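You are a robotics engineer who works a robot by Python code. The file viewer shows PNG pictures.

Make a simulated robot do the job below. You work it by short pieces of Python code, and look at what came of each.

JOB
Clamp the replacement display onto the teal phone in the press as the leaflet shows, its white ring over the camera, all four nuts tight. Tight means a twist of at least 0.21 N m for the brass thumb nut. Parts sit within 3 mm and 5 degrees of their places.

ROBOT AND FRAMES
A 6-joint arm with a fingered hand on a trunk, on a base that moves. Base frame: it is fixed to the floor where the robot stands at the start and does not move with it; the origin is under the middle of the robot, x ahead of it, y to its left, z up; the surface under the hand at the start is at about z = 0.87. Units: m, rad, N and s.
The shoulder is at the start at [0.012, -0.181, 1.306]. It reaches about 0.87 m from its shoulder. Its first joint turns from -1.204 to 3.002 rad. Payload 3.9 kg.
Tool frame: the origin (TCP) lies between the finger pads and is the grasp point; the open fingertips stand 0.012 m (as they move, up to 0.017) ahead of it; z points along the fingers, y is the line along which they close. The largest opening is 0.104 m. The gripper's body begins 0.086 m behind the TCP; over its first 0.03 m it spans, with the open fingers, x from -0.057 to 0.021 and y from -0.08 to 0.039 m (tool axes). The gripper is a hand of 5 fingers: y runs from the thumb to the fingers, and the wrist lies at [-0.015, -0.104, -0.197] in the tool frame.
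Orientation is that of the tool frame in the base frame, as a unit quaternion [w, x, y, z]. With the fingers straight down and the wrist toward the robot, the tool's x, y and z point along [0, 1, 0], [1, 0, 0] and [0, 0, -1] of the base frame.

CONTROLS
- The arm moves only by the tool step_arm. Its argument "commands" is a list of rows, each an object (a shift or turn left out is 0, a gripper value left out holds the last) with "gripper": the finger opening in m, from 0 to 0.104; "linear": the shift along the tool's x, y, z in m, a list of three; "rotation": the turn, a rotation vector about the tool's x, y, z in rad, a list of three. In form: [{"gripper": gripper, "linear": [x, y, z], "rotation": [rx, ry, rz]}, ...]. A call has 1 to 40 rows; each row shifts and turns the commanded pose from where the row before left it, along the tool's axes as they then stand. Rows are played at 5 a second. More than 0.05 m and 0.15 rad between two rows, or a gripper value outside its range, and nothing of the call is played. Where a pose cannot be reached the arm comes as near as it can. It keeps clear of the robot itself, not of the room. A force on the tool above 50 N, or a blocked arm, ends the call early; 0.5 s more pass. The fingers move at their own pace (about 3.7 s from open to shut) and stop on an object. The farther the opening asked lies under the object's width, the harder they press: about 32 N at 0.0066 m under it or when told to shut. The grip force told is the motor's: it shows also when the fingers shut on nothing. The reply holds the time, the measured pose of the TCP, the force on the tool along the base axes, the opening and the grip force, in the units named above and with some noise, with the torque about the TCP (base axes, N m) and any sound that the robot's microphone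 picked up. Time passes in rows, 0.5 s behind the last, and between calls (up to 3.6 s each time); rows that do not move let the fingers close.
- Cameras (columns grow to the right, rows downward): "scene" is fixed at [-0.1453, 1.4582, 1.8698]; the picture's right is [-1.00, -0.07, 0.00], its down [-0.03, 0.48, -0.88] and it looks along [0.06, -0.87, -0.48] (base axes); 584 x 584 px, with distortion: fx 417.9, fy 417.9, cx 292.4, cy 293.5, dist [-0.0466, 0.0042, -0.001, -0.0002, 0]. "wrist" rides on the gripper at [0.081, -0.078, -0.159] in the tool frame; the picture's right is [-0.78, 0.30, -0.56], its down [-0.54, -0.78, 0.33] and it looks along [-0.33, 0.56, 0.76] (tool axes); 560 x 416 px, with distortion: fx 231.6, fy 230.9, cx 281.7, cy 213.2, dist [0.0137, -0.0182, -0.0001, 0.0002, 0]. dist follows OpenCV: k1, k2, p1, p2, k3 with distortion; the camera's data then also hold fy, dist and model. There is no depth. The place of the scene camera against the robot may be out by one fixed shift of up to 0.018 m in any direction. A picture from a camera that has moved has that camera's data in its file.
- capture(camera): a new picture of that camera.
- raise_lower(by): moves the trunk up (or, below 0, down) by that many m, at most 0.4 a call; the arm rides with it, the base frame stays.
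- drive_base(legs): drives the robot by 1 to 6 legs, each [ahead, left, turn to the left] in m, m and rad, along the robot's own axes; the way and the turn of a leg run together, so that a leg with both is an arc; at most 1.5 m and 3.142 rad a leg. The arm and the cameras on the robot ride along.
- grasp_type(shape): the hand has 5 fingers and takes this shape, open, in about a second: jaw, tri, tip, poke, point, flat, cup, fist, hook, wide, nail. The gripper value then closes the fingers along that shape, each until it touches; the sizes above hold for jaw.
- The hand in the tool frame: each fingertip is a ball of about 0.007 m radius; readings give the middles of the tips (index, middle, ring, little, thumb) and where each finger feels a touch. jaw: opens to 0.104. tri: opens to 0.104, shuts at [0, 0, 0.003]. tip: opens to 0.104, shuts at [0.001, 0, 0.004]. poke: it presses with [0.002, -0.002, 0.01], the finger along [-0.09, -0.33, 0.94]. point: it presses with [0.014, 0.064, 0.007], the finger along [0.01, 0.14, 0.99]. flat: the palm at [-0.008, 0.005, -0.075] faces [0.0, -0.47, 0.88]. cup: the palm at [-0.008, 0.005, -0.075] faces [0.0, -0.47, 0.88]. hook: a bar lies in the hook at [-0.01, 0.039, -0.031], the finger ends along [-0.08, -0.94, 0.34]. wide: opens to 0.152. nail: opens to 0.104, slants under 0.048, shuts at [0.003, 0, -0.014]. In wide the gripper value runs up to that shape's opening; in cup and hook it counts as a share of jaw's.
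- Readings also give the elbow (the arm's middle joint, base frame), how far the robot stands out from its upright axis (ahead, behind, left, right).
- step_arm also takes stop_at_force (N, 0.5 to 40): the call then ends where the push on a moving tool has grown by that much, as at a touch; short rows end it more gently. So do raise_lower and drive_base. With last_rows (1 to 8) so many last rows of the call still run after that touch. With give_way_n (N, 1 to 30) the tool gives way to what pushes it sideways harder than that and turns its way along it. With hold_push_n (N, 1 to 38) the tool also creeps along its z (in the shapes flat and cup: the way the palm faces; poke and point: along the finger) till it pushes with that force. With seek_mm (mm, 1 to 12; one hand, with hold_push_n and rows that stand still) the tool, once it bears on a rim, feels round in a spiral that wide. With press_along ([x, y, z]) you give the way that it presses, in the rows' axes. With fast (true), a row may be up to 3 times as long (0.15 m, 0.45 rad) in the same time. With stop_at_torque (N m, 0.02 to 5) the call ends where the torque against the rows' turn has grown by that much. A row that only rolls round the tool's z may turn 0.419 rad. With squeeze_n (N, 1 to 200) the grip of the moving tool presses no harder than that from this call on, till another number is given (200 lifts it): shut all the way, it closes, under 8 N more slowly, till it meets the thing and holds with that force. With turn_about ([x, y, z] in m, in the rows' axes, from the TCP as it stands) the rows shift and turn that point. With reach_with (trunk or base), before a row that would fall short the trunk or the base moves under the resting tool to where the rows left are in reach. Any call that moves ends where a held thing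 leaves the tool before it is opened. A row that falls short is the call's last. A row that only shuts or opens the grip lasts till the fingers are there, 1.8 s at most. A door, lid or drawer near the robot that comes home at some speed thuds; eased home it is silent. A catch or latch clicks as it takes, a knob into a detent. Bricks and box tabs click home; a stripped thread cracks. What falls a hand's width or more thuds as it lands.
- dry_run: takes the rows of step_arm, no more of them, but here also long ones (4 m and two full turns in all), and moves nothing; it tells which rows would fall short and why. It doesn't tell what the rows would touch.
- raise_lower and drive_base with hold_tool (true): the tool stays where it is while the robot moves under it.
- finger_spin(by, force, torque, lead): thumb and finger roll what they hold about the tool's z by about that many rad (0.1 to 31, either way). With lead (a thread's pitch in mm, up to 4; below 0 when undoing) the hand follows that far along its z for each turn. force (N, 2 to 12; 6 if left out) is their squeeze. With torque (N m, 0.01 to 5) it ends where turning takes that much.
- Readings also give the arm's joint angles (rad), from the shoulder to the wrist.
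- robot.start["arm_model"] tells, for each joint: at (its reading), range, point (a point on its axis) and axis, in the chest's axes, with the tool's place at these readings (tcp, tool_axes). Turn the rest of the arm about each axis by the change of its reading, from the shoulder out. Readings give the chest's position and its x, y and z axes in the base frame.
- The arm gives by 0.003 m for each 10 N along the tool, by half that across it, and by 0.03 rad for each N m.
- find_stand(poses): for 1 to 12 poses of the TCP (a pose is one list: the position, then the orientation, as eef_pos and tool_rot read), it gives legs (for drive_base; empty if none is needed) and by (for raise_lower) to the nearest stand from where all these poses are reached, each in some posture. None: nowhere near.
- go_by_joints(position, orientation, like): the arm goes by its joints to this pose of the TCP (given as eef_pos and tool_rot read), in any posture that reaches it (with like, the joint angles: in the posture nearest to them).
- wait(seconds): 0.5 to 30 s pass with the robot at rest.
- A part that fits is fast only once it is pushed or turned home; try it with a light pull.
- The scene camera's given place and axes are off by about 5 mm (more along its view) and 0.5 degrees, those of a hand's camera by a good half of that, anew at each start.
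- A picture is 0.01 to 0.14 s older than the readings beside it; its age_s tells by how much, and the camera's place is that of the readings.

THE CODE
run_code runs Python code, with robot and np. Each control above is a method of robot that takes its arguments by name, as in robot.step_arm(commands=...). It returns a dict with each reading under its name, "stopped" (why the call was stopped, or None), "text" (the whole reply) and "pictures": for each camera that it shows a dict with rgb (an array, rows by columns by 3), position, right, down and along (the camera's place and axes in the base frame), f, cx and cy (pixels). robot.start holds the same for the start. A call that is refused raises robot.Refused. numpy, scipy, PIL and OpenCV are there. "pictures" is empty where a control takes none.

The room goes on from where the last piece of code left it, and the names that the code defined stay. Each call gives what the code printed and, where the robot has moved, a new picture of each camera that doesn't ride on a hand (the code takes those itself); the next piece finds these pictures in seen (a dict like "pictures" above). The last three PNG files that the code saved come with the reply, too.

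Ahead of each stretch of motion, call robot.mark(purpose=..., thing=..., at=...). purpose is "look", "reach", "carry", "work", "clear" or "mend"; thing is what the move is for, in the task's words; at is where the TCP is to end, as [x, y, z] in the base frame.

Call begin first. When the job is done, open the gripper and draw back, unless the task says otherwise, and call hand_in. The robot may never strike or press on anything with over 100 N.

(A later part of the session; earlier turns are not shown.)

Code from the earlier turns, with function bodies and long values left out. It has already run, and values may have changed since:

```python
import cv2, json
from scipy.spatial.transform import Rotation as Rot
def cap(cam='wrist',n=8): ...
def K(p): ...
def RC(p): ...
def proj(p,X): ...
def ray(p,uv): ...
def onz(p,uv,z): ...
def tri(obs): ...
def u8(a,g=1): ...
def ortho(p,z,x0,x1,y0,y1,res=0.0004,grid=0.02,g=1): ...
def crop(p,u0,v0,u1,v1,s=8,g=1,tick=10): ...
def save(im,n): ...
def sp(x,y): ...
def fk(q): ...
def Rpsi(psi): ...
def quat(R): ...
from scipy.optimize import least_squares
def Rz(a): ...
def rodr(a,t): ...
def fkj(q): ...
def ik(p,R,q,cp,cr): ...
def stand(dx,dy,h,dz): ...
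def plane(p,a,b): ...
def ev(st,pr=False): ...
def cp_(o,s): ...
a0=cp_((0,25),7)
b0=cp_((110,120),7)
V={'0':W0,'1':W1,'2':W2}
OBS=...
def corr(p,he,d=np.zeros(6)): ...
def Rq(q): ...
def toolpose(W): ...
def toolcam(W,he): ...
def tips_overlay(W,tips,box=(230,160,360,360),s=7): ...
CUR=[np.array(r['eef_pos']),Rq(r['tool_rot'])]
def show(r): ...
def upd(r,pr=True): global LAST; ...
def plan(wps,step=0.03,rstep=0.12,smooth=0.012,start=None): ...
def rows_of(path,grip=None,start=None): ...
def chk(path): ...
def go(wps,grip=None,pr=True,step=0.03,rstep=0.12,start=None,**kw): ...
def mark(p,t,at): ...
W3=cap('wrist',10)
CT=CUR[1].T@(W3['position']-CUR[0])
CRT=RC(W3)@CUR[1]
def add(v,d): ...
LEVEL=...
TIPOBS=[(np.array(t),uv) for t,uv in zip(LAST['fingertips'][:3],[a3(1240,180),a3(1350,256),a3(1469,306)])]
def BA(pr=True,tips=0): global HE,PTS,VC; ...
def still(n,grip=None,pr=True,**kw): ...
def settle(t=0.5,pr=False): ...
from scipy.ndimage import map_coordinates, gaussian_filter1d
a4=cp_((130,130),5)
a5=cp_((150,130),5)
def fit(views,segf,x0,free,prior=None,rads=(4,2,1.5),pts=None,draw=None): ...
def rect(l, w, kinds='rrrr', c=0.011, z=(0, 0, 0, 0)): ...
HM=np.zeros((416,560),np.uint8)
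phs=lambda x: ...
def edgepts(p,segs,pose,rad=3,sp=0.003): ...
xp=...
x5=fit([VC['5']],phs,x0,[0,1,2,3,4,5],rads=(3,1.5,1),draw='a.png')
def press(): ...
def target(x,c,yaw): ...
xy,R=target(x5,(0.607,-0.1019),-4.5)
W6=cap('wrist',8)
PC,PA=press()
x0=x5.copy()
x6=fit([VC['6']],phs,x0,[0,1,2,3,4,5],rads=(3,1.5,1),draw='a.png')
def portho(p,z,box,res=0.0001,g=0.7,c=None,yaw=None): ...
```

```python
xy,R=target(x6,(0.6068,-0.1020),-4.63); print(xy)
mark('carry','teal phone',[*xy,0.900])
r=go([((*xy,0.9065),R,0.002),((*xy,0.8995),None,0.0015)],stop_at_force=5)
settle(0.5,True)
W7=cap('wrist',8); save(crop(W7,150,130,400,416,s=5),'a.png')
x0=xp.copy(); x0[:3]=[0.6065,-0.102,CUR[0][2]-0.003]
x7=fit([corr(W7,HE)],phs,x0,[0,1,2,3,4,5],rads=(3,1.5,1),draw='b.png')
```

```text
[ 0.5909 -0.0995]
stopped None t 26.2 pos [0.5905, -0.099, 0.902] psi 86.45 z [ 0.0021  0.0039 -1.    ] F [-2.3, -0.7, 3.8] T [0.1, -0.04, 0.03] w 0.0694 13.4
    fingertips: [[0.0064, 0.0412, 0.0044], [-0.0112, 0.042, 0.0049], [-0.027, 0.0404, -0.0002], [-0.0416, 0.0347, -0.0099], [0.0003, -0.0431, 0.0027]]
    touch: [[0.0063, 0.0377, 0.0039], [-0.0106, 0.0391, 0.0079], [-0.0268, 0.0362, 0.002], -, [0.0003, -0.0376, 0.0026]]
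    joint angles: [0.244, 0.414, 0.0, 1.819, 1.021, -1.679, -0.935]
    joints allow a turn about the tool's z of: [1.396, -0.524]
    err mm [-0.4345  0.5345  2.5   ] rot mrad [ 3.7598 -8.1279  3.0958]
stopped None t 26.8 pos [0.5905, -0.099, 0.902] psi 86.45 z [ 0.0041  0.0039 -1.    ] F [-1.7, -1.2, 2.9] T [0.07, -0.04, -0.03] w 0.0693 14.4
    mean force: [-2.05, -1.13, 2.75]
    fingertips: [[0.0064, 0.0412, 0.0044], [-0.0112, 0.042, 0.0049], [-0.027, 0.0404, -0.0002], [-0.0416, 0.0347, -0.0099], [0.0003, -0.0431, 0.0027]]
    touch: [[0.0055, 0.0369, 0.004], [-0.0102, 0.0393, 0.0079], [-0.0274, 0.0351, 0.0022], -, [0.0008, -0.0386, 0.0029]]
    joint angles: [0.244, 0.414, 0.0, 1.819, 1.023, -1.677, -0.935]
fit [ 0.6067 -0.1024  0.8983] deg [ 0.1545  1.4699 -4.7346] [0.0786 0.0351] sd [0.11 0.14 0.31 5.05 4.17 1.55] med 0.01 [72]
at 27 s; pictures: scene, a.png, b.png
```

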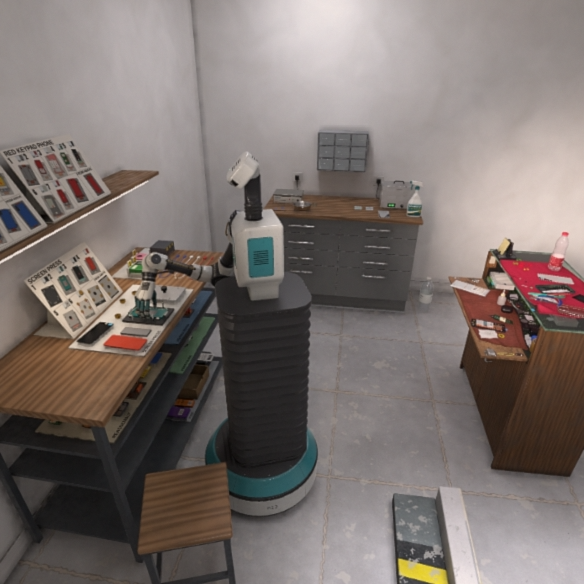

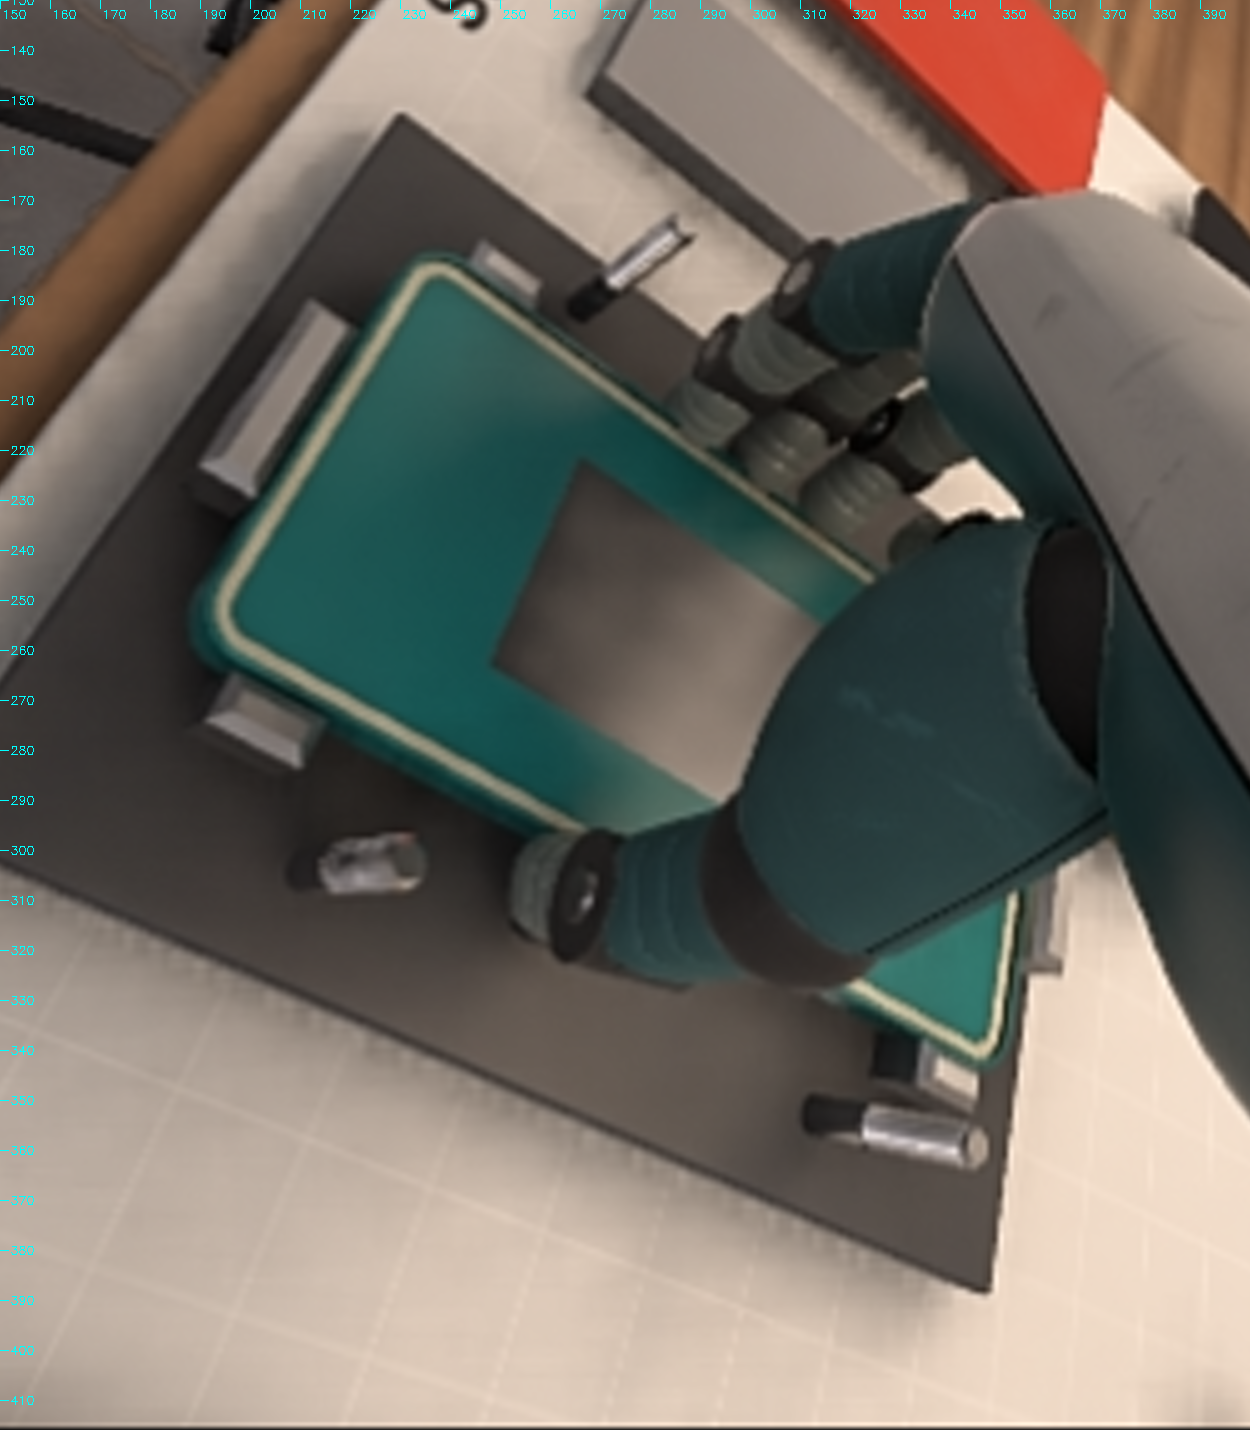

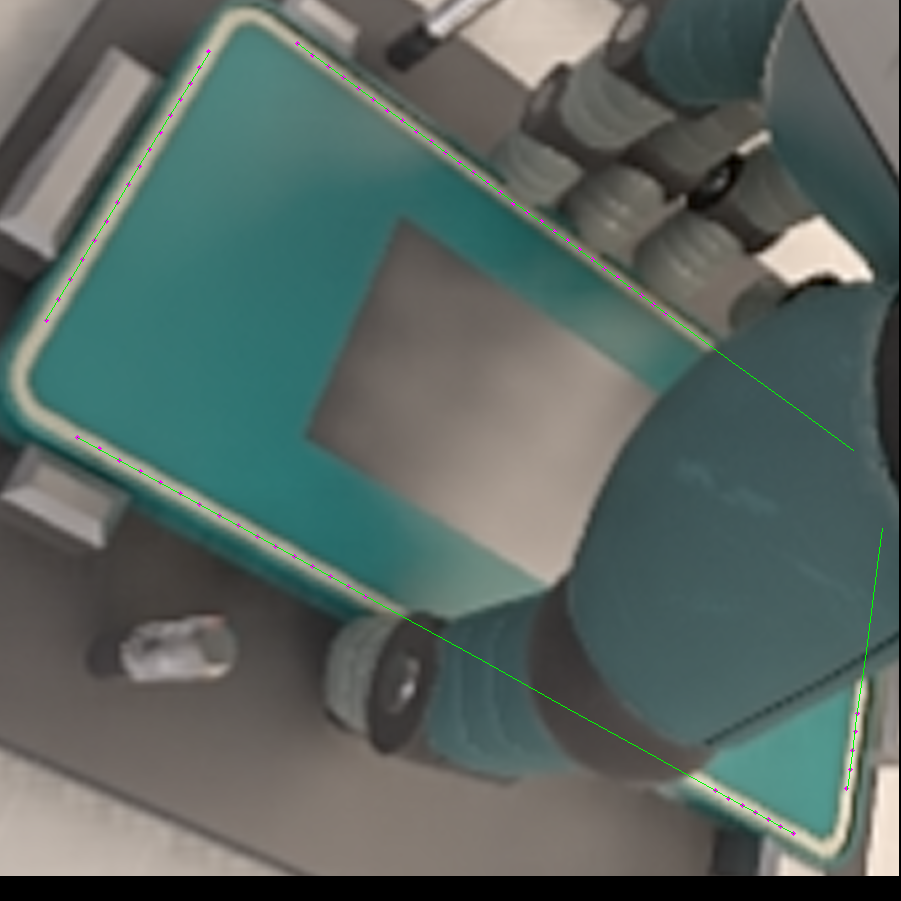

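```python
V['7']=W7
add('7',{'bNL':a5(402,111),'sFR':a5(976,1147),'bFR':a5(992,1294),'gNL':a5(508,267),'gNR':a5(266,706),'gFR':a5(956,1078)}); add('0',{'gFR':b0(913,418)})
BA(tips=3,pr=False); PC,PA=press()
save(np.vstack([np.hstack([portho(VC[v],0.890,(-0.095,0.095,-0.055,0.055),res=0.00025,c=(0.782,0.062),yaw=-100) for v in '01234'])]),'a.png')
save(np.vstack([np.hstack([portho(VC[v],0.8915,(-0.095,0.095,-0.055,0.055),res=0.00025,c=(0.621,0.123),yaw=-6.5) for v in '01234'])]),'b.png')
print(PTS['ring'],PTS['blue'])
```

```text
HE [-2.9442  0.6335 -0.5152  6.0577  0.181  -3.5406] sd [1.1351 0.8232 1.5022 1.8278 1.7825 2.1266] cost 100.36977795081215
[[-0.03 -0.05 -0.27  2.25  0.14 -1.01]
 [-1.61  0.31  0.37  2.4  -1.21  0.89]
 [-1.5   0.83  0.53  0.27 -1.29  0.7 ]
 [-0.49  0.43 -0.61 -1.81  0.55 -0.28]
 [ 0.18 -0.16  0.25  0.21 -0.12  0.31]
 [ 0.04 -0.18  0.06  0.13 -0.01 -0.31]
 [ 0.02 -0.42  0.24  1.04 -0.49  0.18]
 [ 0.39  0.32  0.   -1.15  0.1   0.49]]
tips [-1.2811 -1.64   -1.0158 -1.4861 -1.9487 -2.3479]
press [ 0.6068 -0.1028  0.9243] (np.float64(-4.710624423670456), np.float64(-4.715697717062241)) [ 0.6065 -0.1026  0.8893]
[ 0.7659 -0.0106  0.8888] [ 0.7427 -0.005   0.8896]
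at 27 s; pictures: none, as the robot has not moved
```

View /workdir/runs/start0/a.png

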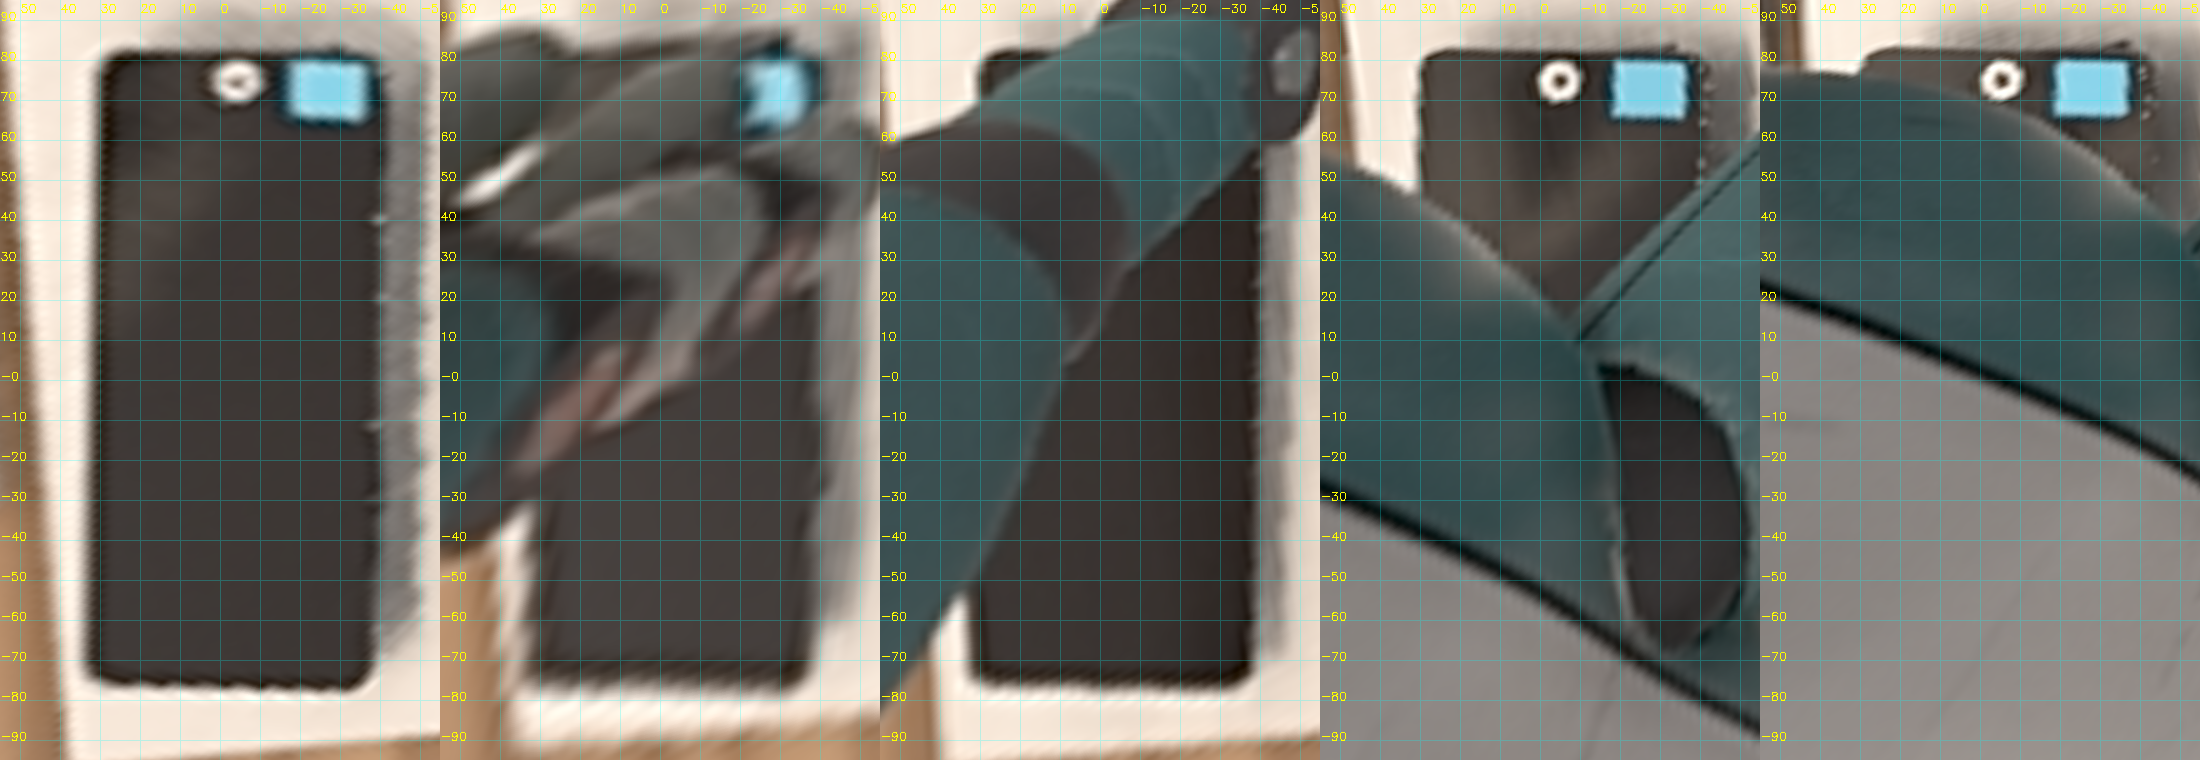

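View /workdir/runs/start0/b.png

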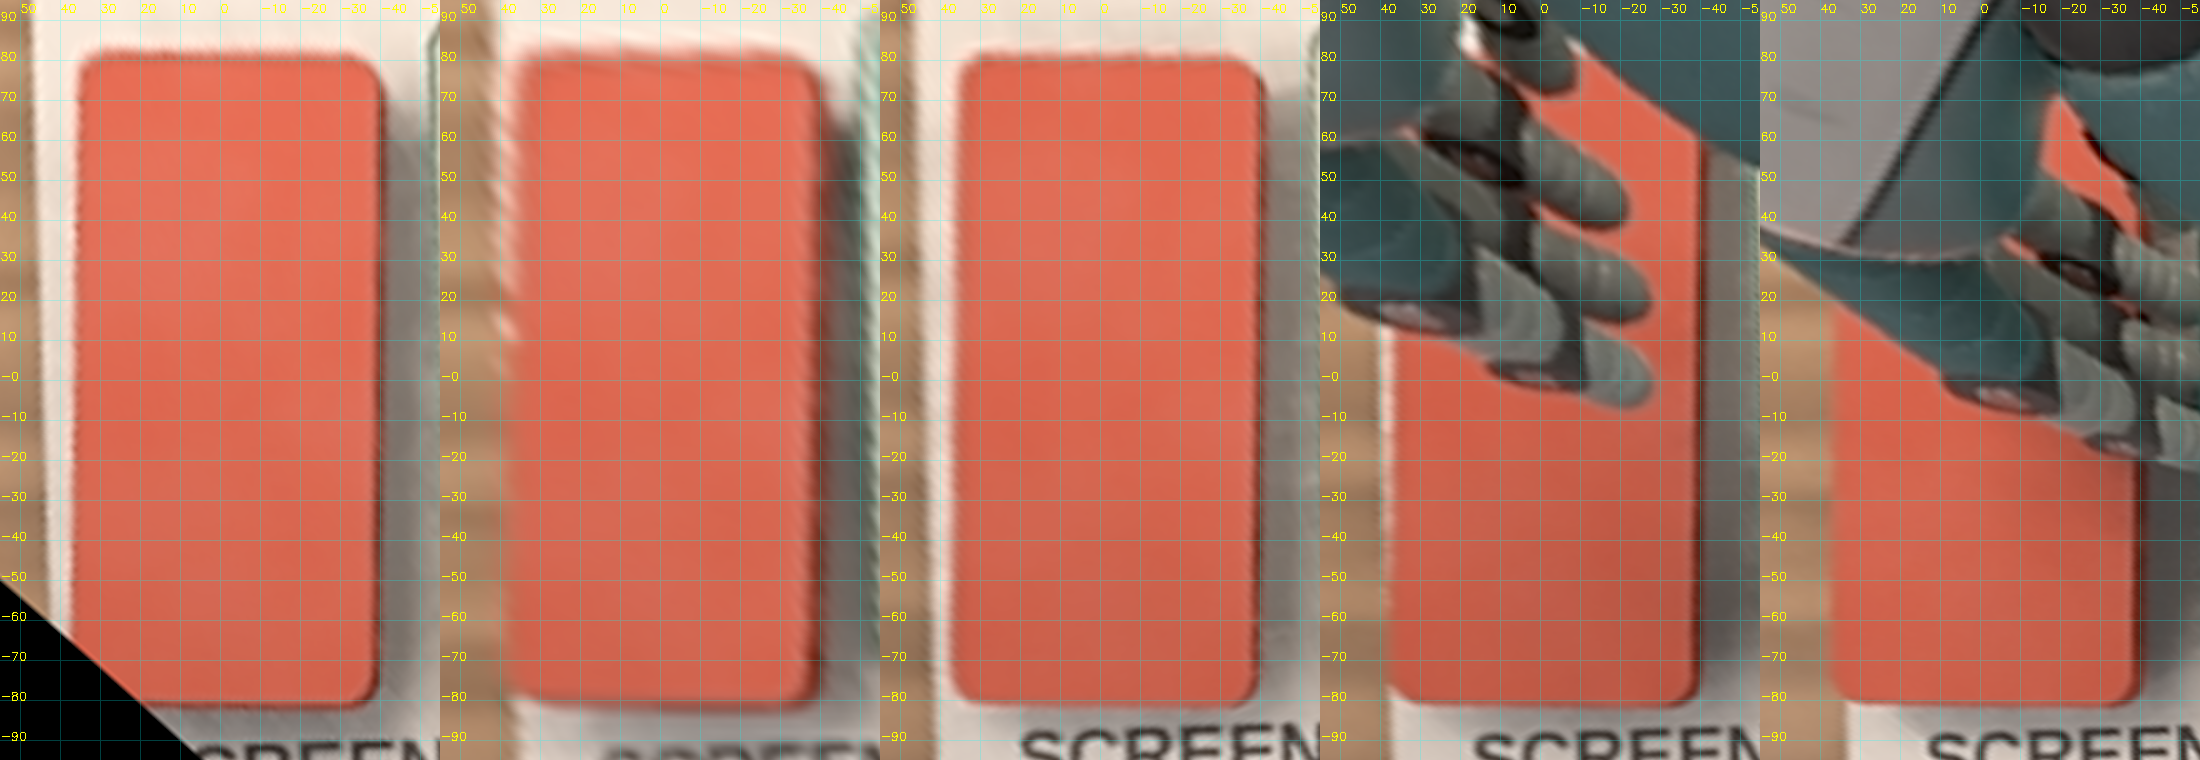

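```python
DC=np.array([0.7789,0.0600]); DA=-101.0
def dirv(a): return np.array([np.cos(np.radians(a)),np.sin(np.radians(a))])
g=DC-0.006*dirv(DA); print(g)
mark('clear','teal phone',[0.591,-0.099,0.95])
r=still(1,grip=0.084)
p=CUR[0].copy()
wps=[(p+[0,0,0.012],None,0.01),(p+[0.002,0.0,0.045],None,0.02),(p+[0.02,0.015,0.062],Rpsi(75),0.03),((g[0]-0.02,g[1]-0.015,0.95),Rpsi(-3),0.03),((*g,0.925),Rpsi(DA+90),0.015)]
print(chk(plan(wps)))
mark('reach','replacement display',[*g,0.893])
r=go(wps); settle(0.5,True)
W8=cap('wrist',10); save(crop(W8,0,0,560,416,s=3,tick=50),'a.png')
save(portho(corr(W8,HE),0.890,(-0.095,0.095,-0.06,0.06),res=0.00018,c=DC,yaw=DA),'b.png')
```

```text
[0.78   0.0659]
stopped None t 28.7 pos [0.5917, -0.099, 0.9025] psi 86.56 z [ 0.0042  0.0059 -1.    ] F [0.0, 0.3, -0.6] T [0.03, 0.0, 0.0] w 0.0846 0.0
    mean force: [-0.56, -0.25, -0.4]
    fingertips: [[0.0058, 0.0489, 0.0041], [-0.0117, 0.0486, 0.0042], [-0.028, 0.0502, 0.0005], [-0.0423, 0.0464, -0.0143], [-0.0004, -0.0508, 0.0023]]
    joint angles: [0.244, 0.415, 0.0, 1.82, 1.025, -1.679, -0.934]
    joints allow a turn about the tool's z of: [1.396, -0.524]
(array([0.33, 0.31, 0.28, 0.28, 0.28, 0.3 , 0.32, 0.35, 0.38, 0.42, 0.41, 0.35, 0.3 , 0.26, 0.22, 0.19, 0.17, 0.17, 0.16, 0.16]), array([ 0.802 , -0.2378,  0.    ,  0.8439, -0.5767, -1.1445,  0.7212]))
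stopped None t 33.2 pos [0.7795, 0.0643, 0.9197] psi -11.03 z [-0.0015 -0.0013 -1.    ] F [0.5, -1.0, 0.1] T [0.05, -0.02, -0.01] w 0.0846 0.2
    fingertips: [[0.0058, 0.0489, 0.0041], [-0.0117, 0.0486, 0.0042], [-0.028, 0.0502, 0.0005], [-0.0423, 0.0464, -0.0143], [-0.0004, -0.0508, 0.0023]]
    joint angles: [0.796, -0.241, 0.0, 0.846, -0.583, -1.141, 0.724]
    joints allow a turn about the tool's z of: [0.524, -1.396]
    err mm [-0.5449 -1.5898 -5.3   ] rot mrad [-1.2719  1.5429 -0.5982]
stopped None t 33.7 pos [0.7795, 0.0645, 0.9197] psi -10.96 z [-0.0015 -0.0013 -1.    ] F [0.5, 0.3, -0.1] T [-0.02, -0.05, 0.01] w 0.0846 0.1
    mean force: [-0.3, -0.27, 0.24]
    fingertips: [[0.0058, 0.0489, 0.0041], [-0.0117, 0.0486, 0.0042], [-0.028, 0.0502, 0.0005], [-0.0423, 0.0464, -0.0143], [-0.0004, -0.0508, 0.0023]]
    joint angles: [0.796, -0.241, 0.0, 0.846, -0.583, -1.14, 0.723]
at 34 s; pictures: scene, a.png, b.png
```

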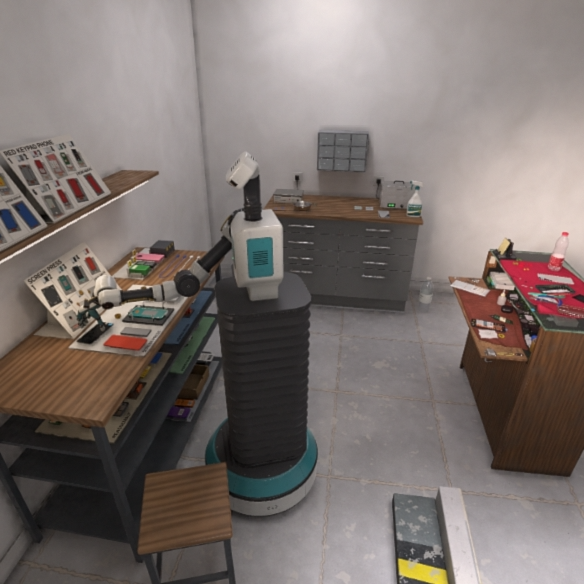

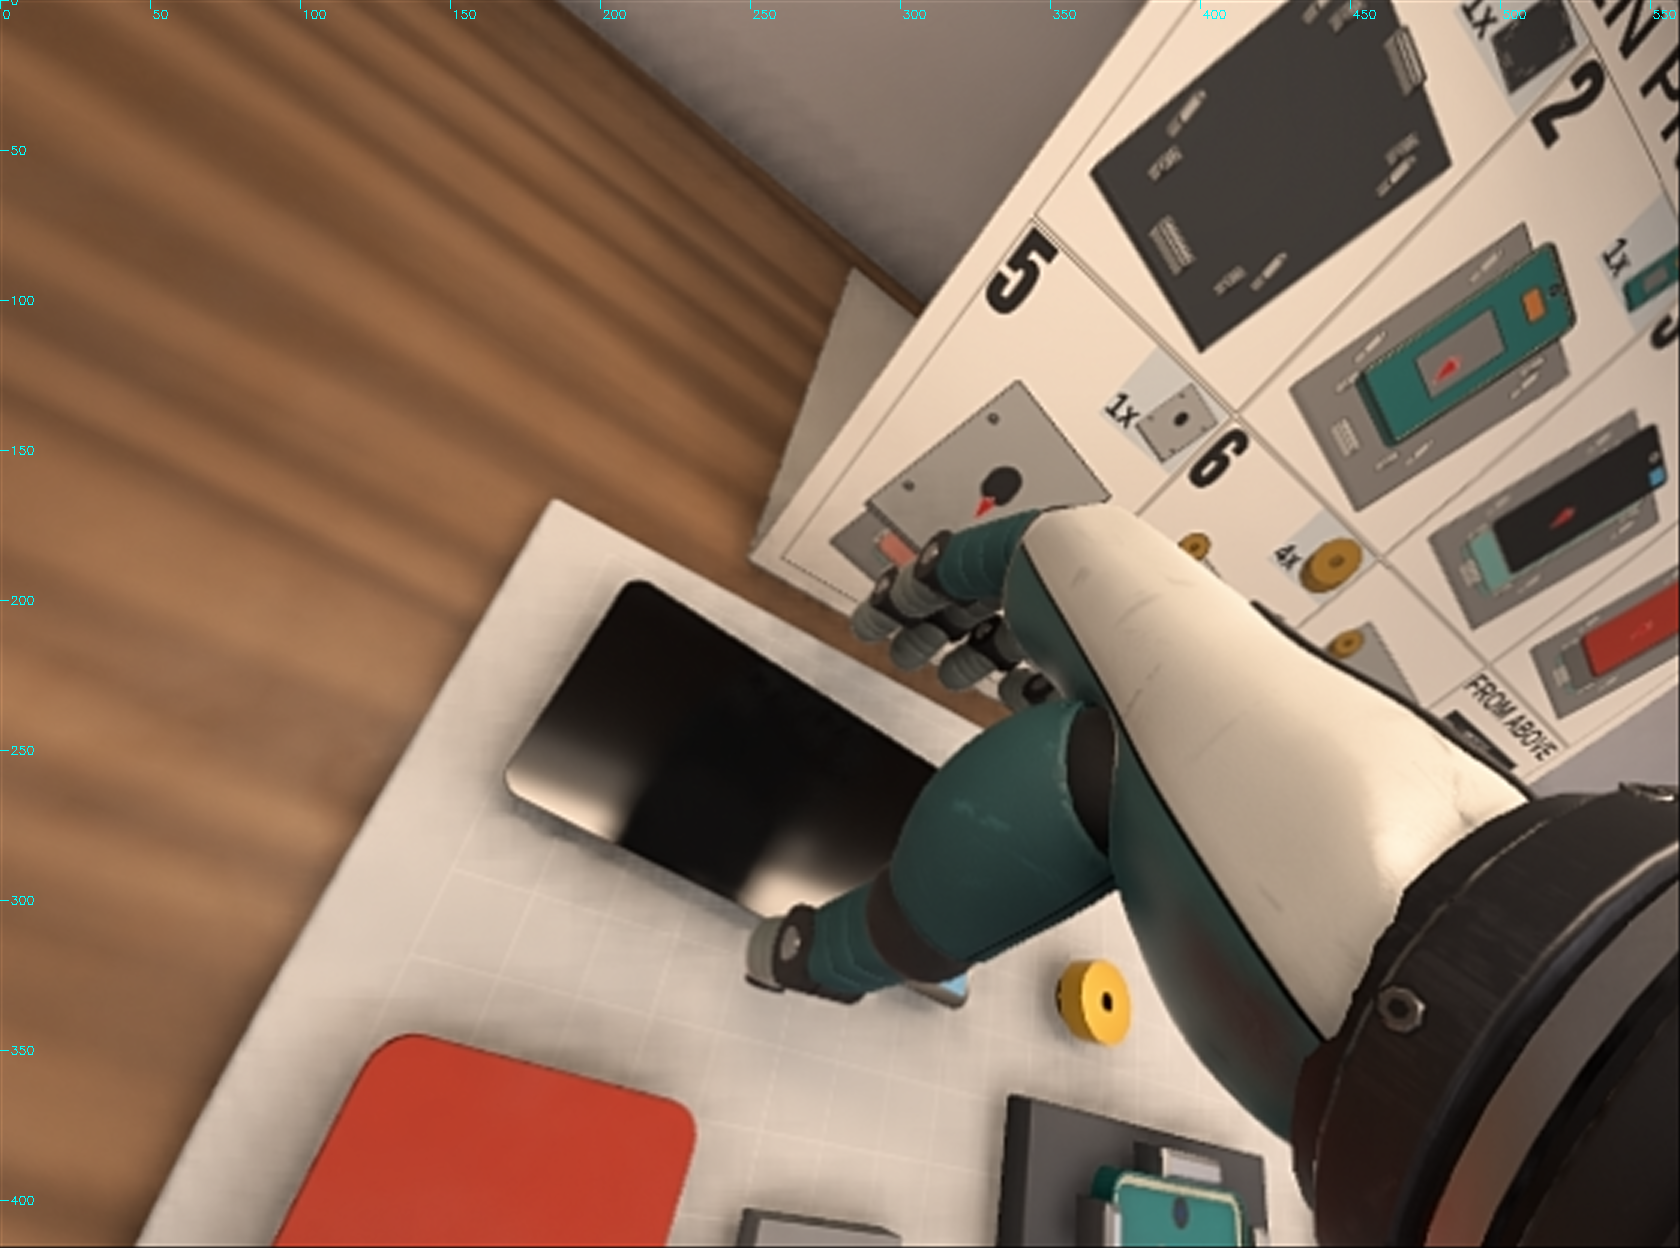

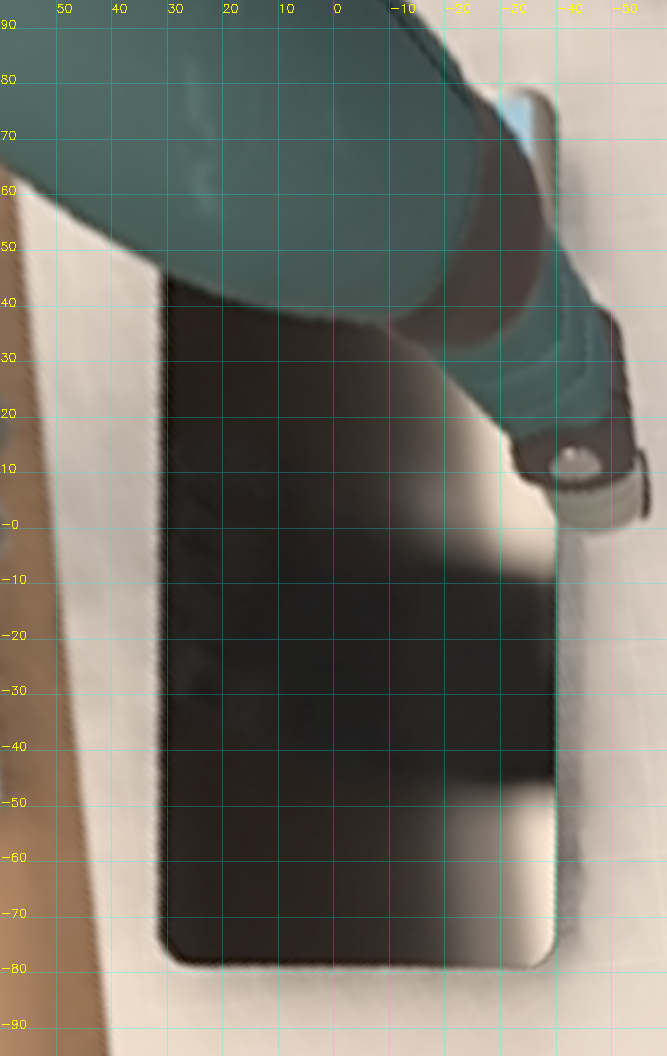

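```python
save(crop(W8,295,310,435,416,s=10),'a.png')
save(crop(W8,155,155,330,320,s=8),'b.png')
```

```text
at 34 s; pictures: a.png, b.png
```

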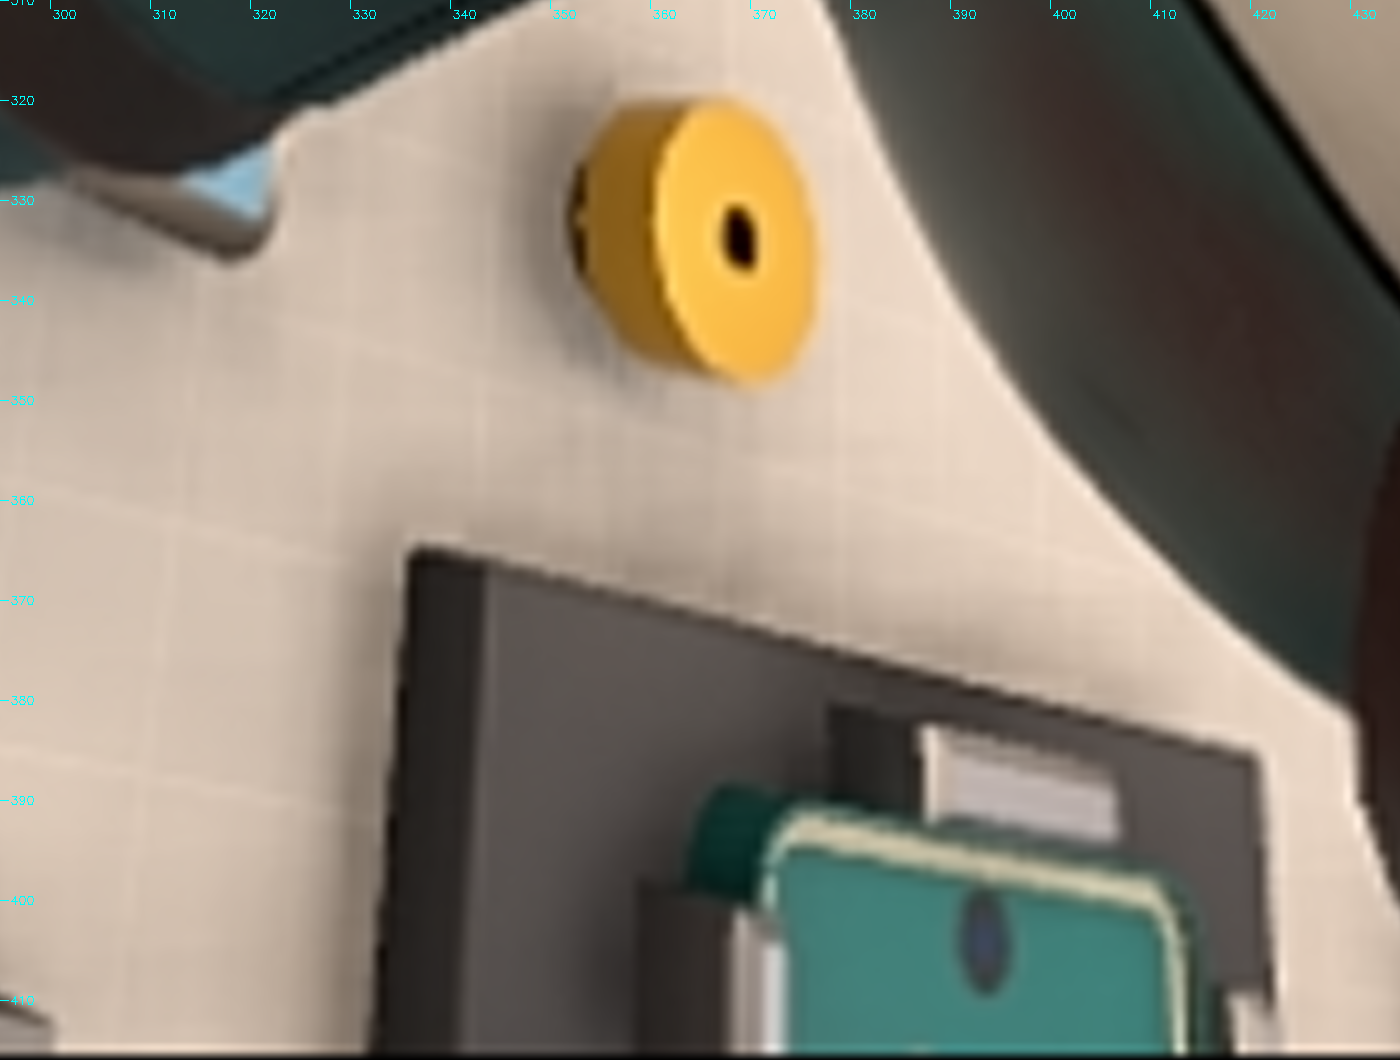

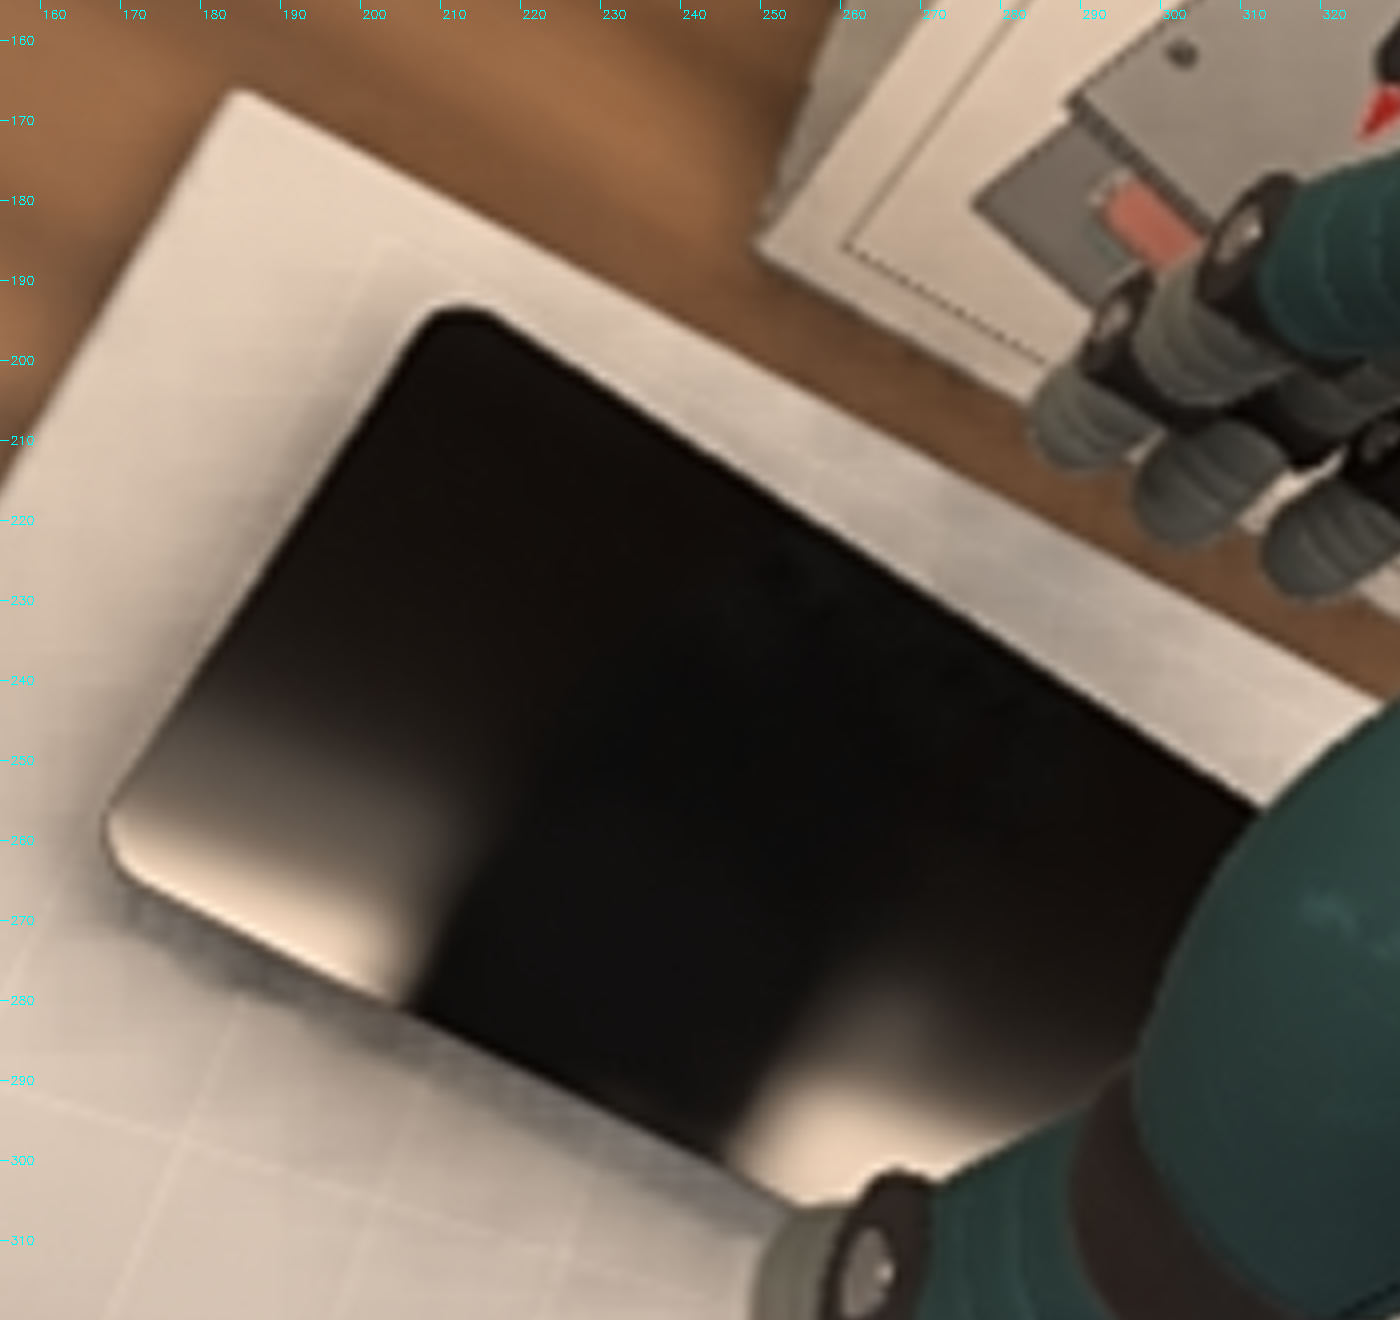

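```python
a8=cp_((295,310),10); b8=cp_((155,155),8); V['8']=W8
add('8',{'nut1':a8(739,238),'bFL':a8(487,562),'bFR':a8(1262,755),'matFL':b8(238,84),'leafBL':b8(751,243)}); add('0',{'leafBL':a0(1227,213)})
def corr(p,he,d=np.zeros(6)):
    R=RC(p); o=dict(p); tp=p['position']-R.T@CRT@CT; dR=Rot.from_rotvec(d[3:]).as_matrix()
    o['position']=tp+dR@(p['position']+R.T@he[:3]-tp)+d[:3]; o['right'],o['down'],o['along']=Rot.from_rotvec(he[3:]).as_matrix()@R@dR.T
    o['tp']=tp+d[:3]; o['tR']=dR@R.T@CRT; return o
INDEP={'0','1'}; MOV={'1','2'}
def BA(pr=False,tips=1.5):
    global HE,PTS,VC,DV
    names=[k for k in OBS if len(OBS[k])>1]; vs=list(V); n=len(vs)
    X0=np.array([PTS[k] if k in PTS else tri([(V[v],uv) for v,uv in OBS[k].items()])[0] for k in names])
    def un(x): return x[:6],x[6:6+6*n].reshape(-1,6),x[6+6*n:].reshape(-1,3)
    byv={v:[(i,OBS[k][v]) for i,k in enumerate(names) if v in OBS[k]] for v in vs}
    T=[toolpose(V[v]) for v in vs]; Kk=np.eye(n)
    for i in range(n):
        for j in range(n):
            if i!=j and vs[i] not in INDEP and vs[j] not in INDEP: Kk[i,j]=np.exp(-0.5*((np.linalg.norm(T[i][0]-T[j][0])/0.2)**2+(Rot.from_matrix(T[i][1].T@T[j][1]).magnitude()/1.3)**2))
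    mv=np.array([v in MOV for v in vs])
    Lp=np.linalg.inv(np.linalg.cholesky(Kk*0.0015**2+np.diag((0.0004+0.0008*mv)**2))); Lr=np.linalg.inv(np.linalg.cholesky(Kk*0.003**2+np.diag((0.0015+0.0015*mv)**2)))
    lv=[[names.index(k) for k in l if k in names] for l in LEVEL]
    def fun(x):
        he,D,X=un(x); out=[he[:3]/0.003,he[3:]/0.005,(Lp@D[:,:3]).ravel(),(Lr@D[:,3:]).ravel()]
        for l in lv:
            if len(l)>1: out.append((X[l,2]-X[l,2].mean())/0.0002)
        c=dict(W3); c['position']=CT+CRT.T@he[:3]; c['right'],c['down'],c['along']=Rot.from_rotvec(he[3:]).as_matrix()@CRT
        out.append(((proj(c,[t for t,_ in TIPOBS])-[u for _,u in TIPOBS])/tips/1.7).ravel())
        for j,v in enumerate(vs):
            c=corr(V[v],he,D[j])
            if byv[v]: out.append(((proj(c,X[[i for i,_ in byv[v]]])-np.array([u for _,u in byv[v]]))/0.2).ravel())
            if v=='7': out.append([(c['tp'][2]-X[names.index('bNL'),2]-0.0114)/0.0006])
            if v=='4': out.append([((onz(c,[a4(681,455),a4(588,663)],X[names.index('battNL'),2]).mean(0)-c['tp'])@c['tR'][:,1]+0.0002)/0.0004])
        return np.concatenate(out)
    s=least_squares(fun,np.r_[HE,np.array([DV.get(v,np.zeros(6)) for v in vs]).ravel(),X0.ravel()],x_scale=0.001,loss='soft_l1',f_scale=2,ftol=1e-5)
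    he,D,X=un(s.x); HE=he; PTS=dict(zip(names,X)); VC={v:corr(V[v],he,D[j]) for j,v in enumerate(vs)}; DV=dict(zip(vs,D))
    sd=np.sqrt(np.diag(np.linalg.inv(s.jac.T@s.jac)))
    print('HE',he*1000,'sd',sd[:6]*1000,'cost',s.cost)
    for v in (vs if pr else vs[-3:]): print(v,np.round(DV[v]*1000,2))
    if pr:
        for i,k in enumerate(names): print(k,X[i],{v:round(float(np.linalg.norm(proj(VC[v],X[i])[0]-uv)),2) for v,uv in OBS[k].items()})
    else: print({k:round(float(np.linalg.norm(proj(VC[vs[-1]],PTS[k])[0]-OBS[k][vs[-1]])),2) for k in names if vs[-1] in OBS[k]})
DV={}
BA(True); PC,PA=press()
ds=lambda x: rect(x[6],x[7],'cccc',c=0.008)
xd=fit([VC['0'],VC['2'],VC['3'],VC['8']],ds,[*DC,0.890,0,0,np.radians(DA),0.079,0.0353],[0,1,2,5,6,7],rads=(3,1.5,1),draw='a.png')
print(VC['8']['tp'],CUR[0])
```

```text
HE [-3.4823 -0.1916  0.6614  3.3814  1.6485 -1.7633] sd [0.9016 0.84   1.0191 2.8524 2.3817 3.1287] cost 86.63121247440479
0 [-0.55 -0.25 -0.82  0.78  4.95 -2.05]
1 [-0.67 -0.73 -0.16 -2.24  0.33 -1.44]
2 [-0.86  0.41 -0.1   0.39 -0.9  -0.3 ]
3 [-0.07  0.48 -0.74  3.98  0.71  1.53]
4 [ 0.76 -0.3   0.53  2.02  0.48  0.63]
5 [ 1.19 -0.11 -0.    2.83  0.93  1.31]
6 [ 1.3  -0.43  0.25  1.87 -0.93  0.9 ]
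7 [1.52 0.58 0.03 3.31 2.47 4.74]
8 [ 0.29  0.87  1.22 -0.46 -0.78 -0.51]
battNL [0.5781 0.0526 0.8955] {'0': 0.15, '1': 0.21, '2': 0.1, '3': 0.17}
battFL [0.6433 0.0472 0.8956] {'0': 0.06, '1': 0.21, '2': 0.05, '3': 0.07}
battFR [0.6399 0.0076 0.8956] {'0': 0.17, '1': 0.22, '2': 0.08}
battNR [0.5748 0.0126 0.8956] {'0': 0.18, '1': 0.32, '2': 0.11, '3': 0.13}
orange [0.6707 0.0249 0.8955] {'0': 0.21, '1': 0.09, '2': 0.15}
cam [0.6881 0.0238 0.8956] {'0': 0.07, '1': 0.01, '2': 0.06}
nut1 [ 0.7391 -0.0746  0.8936] {'0': 0.16, '1': 0.19, '2': 0.12, '3': 0.01, '8': 0.13}
sNL [ 0.5631 -0.0434  0.9239] {'0': 0.16, '1': 0.31, '2': 0.47, '3': 0.17, '4': 0.29, '5': 0.33}
sFL [ 0.6591 -0.0509  0.9237] {'0': 0.04, '1': 0.98, '2': 0.06, '3': 0.22, '4': 0.07}
sNR [ 0.5547 -0.1516  0.9237] {'0': 0.31, '1': 0.17, '5': 0.08, '6': 0.2}
bNL [ 0.5175 -0.0261  0.8889] {'0': 0.28, '1': 0.56, '2': 0.28, '3': 0.21, '4': 0.17, '5': 0.23, '6': 0.13, '7': 0.73}
bFL [ 0.7057 -0.0406  0.889 ] {'0': 0.28, '1': 0.08, '3': 0.23, '4': 0.3, '8': 0.15}
matFL [0.8473 0.1604 0.8782] {'0': 0.19, '2': 0.16, '1': 0.09, '8': 0.01}
matNL [0.5191 0.1862 0.8782] {'1': 0.08, '2': 0.11, '3': 0.16}
gNL [ 0.5447 -0.0546  0.9025] {'0': 0.59, '1': 0.9, '2': 0.25, '3': 0.12, '4': 0.4, '7': 0.55}
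gFL [ 0.6744 -0.0648  0.9025] {'0': 0.32, '1': 0.67, '2': 0.12, '3': 0.07}
gNR [ 0.538  -0.137   0.9026] {'0': 0.46, '1': 0.32, '7': 0.29}
hNL [ 0.5544 -0.2392  0.8933] {'0': 0.07, '1': 0.05}
hFL [ 0.6508 -0.2471  0.8933] {'0': 0.18, '1': 0.11}
ring [ 0.7648 -0.0086  0.8883] {'3': 0.16, '0': 0.06, '4': 0.16}
blue [ 0.7416 -0.0031  0.8893] {'3': 0.09, '0': 0.15, '4': 0.1}
sFR [ 0.6504 -0.159   0.9237] {'5': 0.11, '0': 0.04, '6': 0.15, '7': 0.26}
bFR [ 0.695  -0.1756  0.889 ] {'5': 0.07, '0': 0.48, '6': 0.09, '7': 0.21, '8': 0.02}
gFR [ 0.6678 -0.1478  0.9025] {'7': 0.17, '0': 0.43}
leafBL [0.8613 0.0943 0.8747] {'8': 0.02, '0': 0.03}
press [ 0.6068 -0.1012  0.9237] (np.float64(-4.473894485680818), np.float64(-4.490783107109124)) [ 0.6063 -0.1009  0.889 ]
fit [0.7768 0.0617 0.8895] deg [   0.        0.     -101.1464] [0.0796 0.036 ] sd [0.06 0.05 0.09 0.81 0.05 0.03] med 0.095 [125, 53, 24, 78]
[0.7808 0.0672 0.9198] [0.7795 0.0645 0.9197]
at 34 s; pictures: a.png
```

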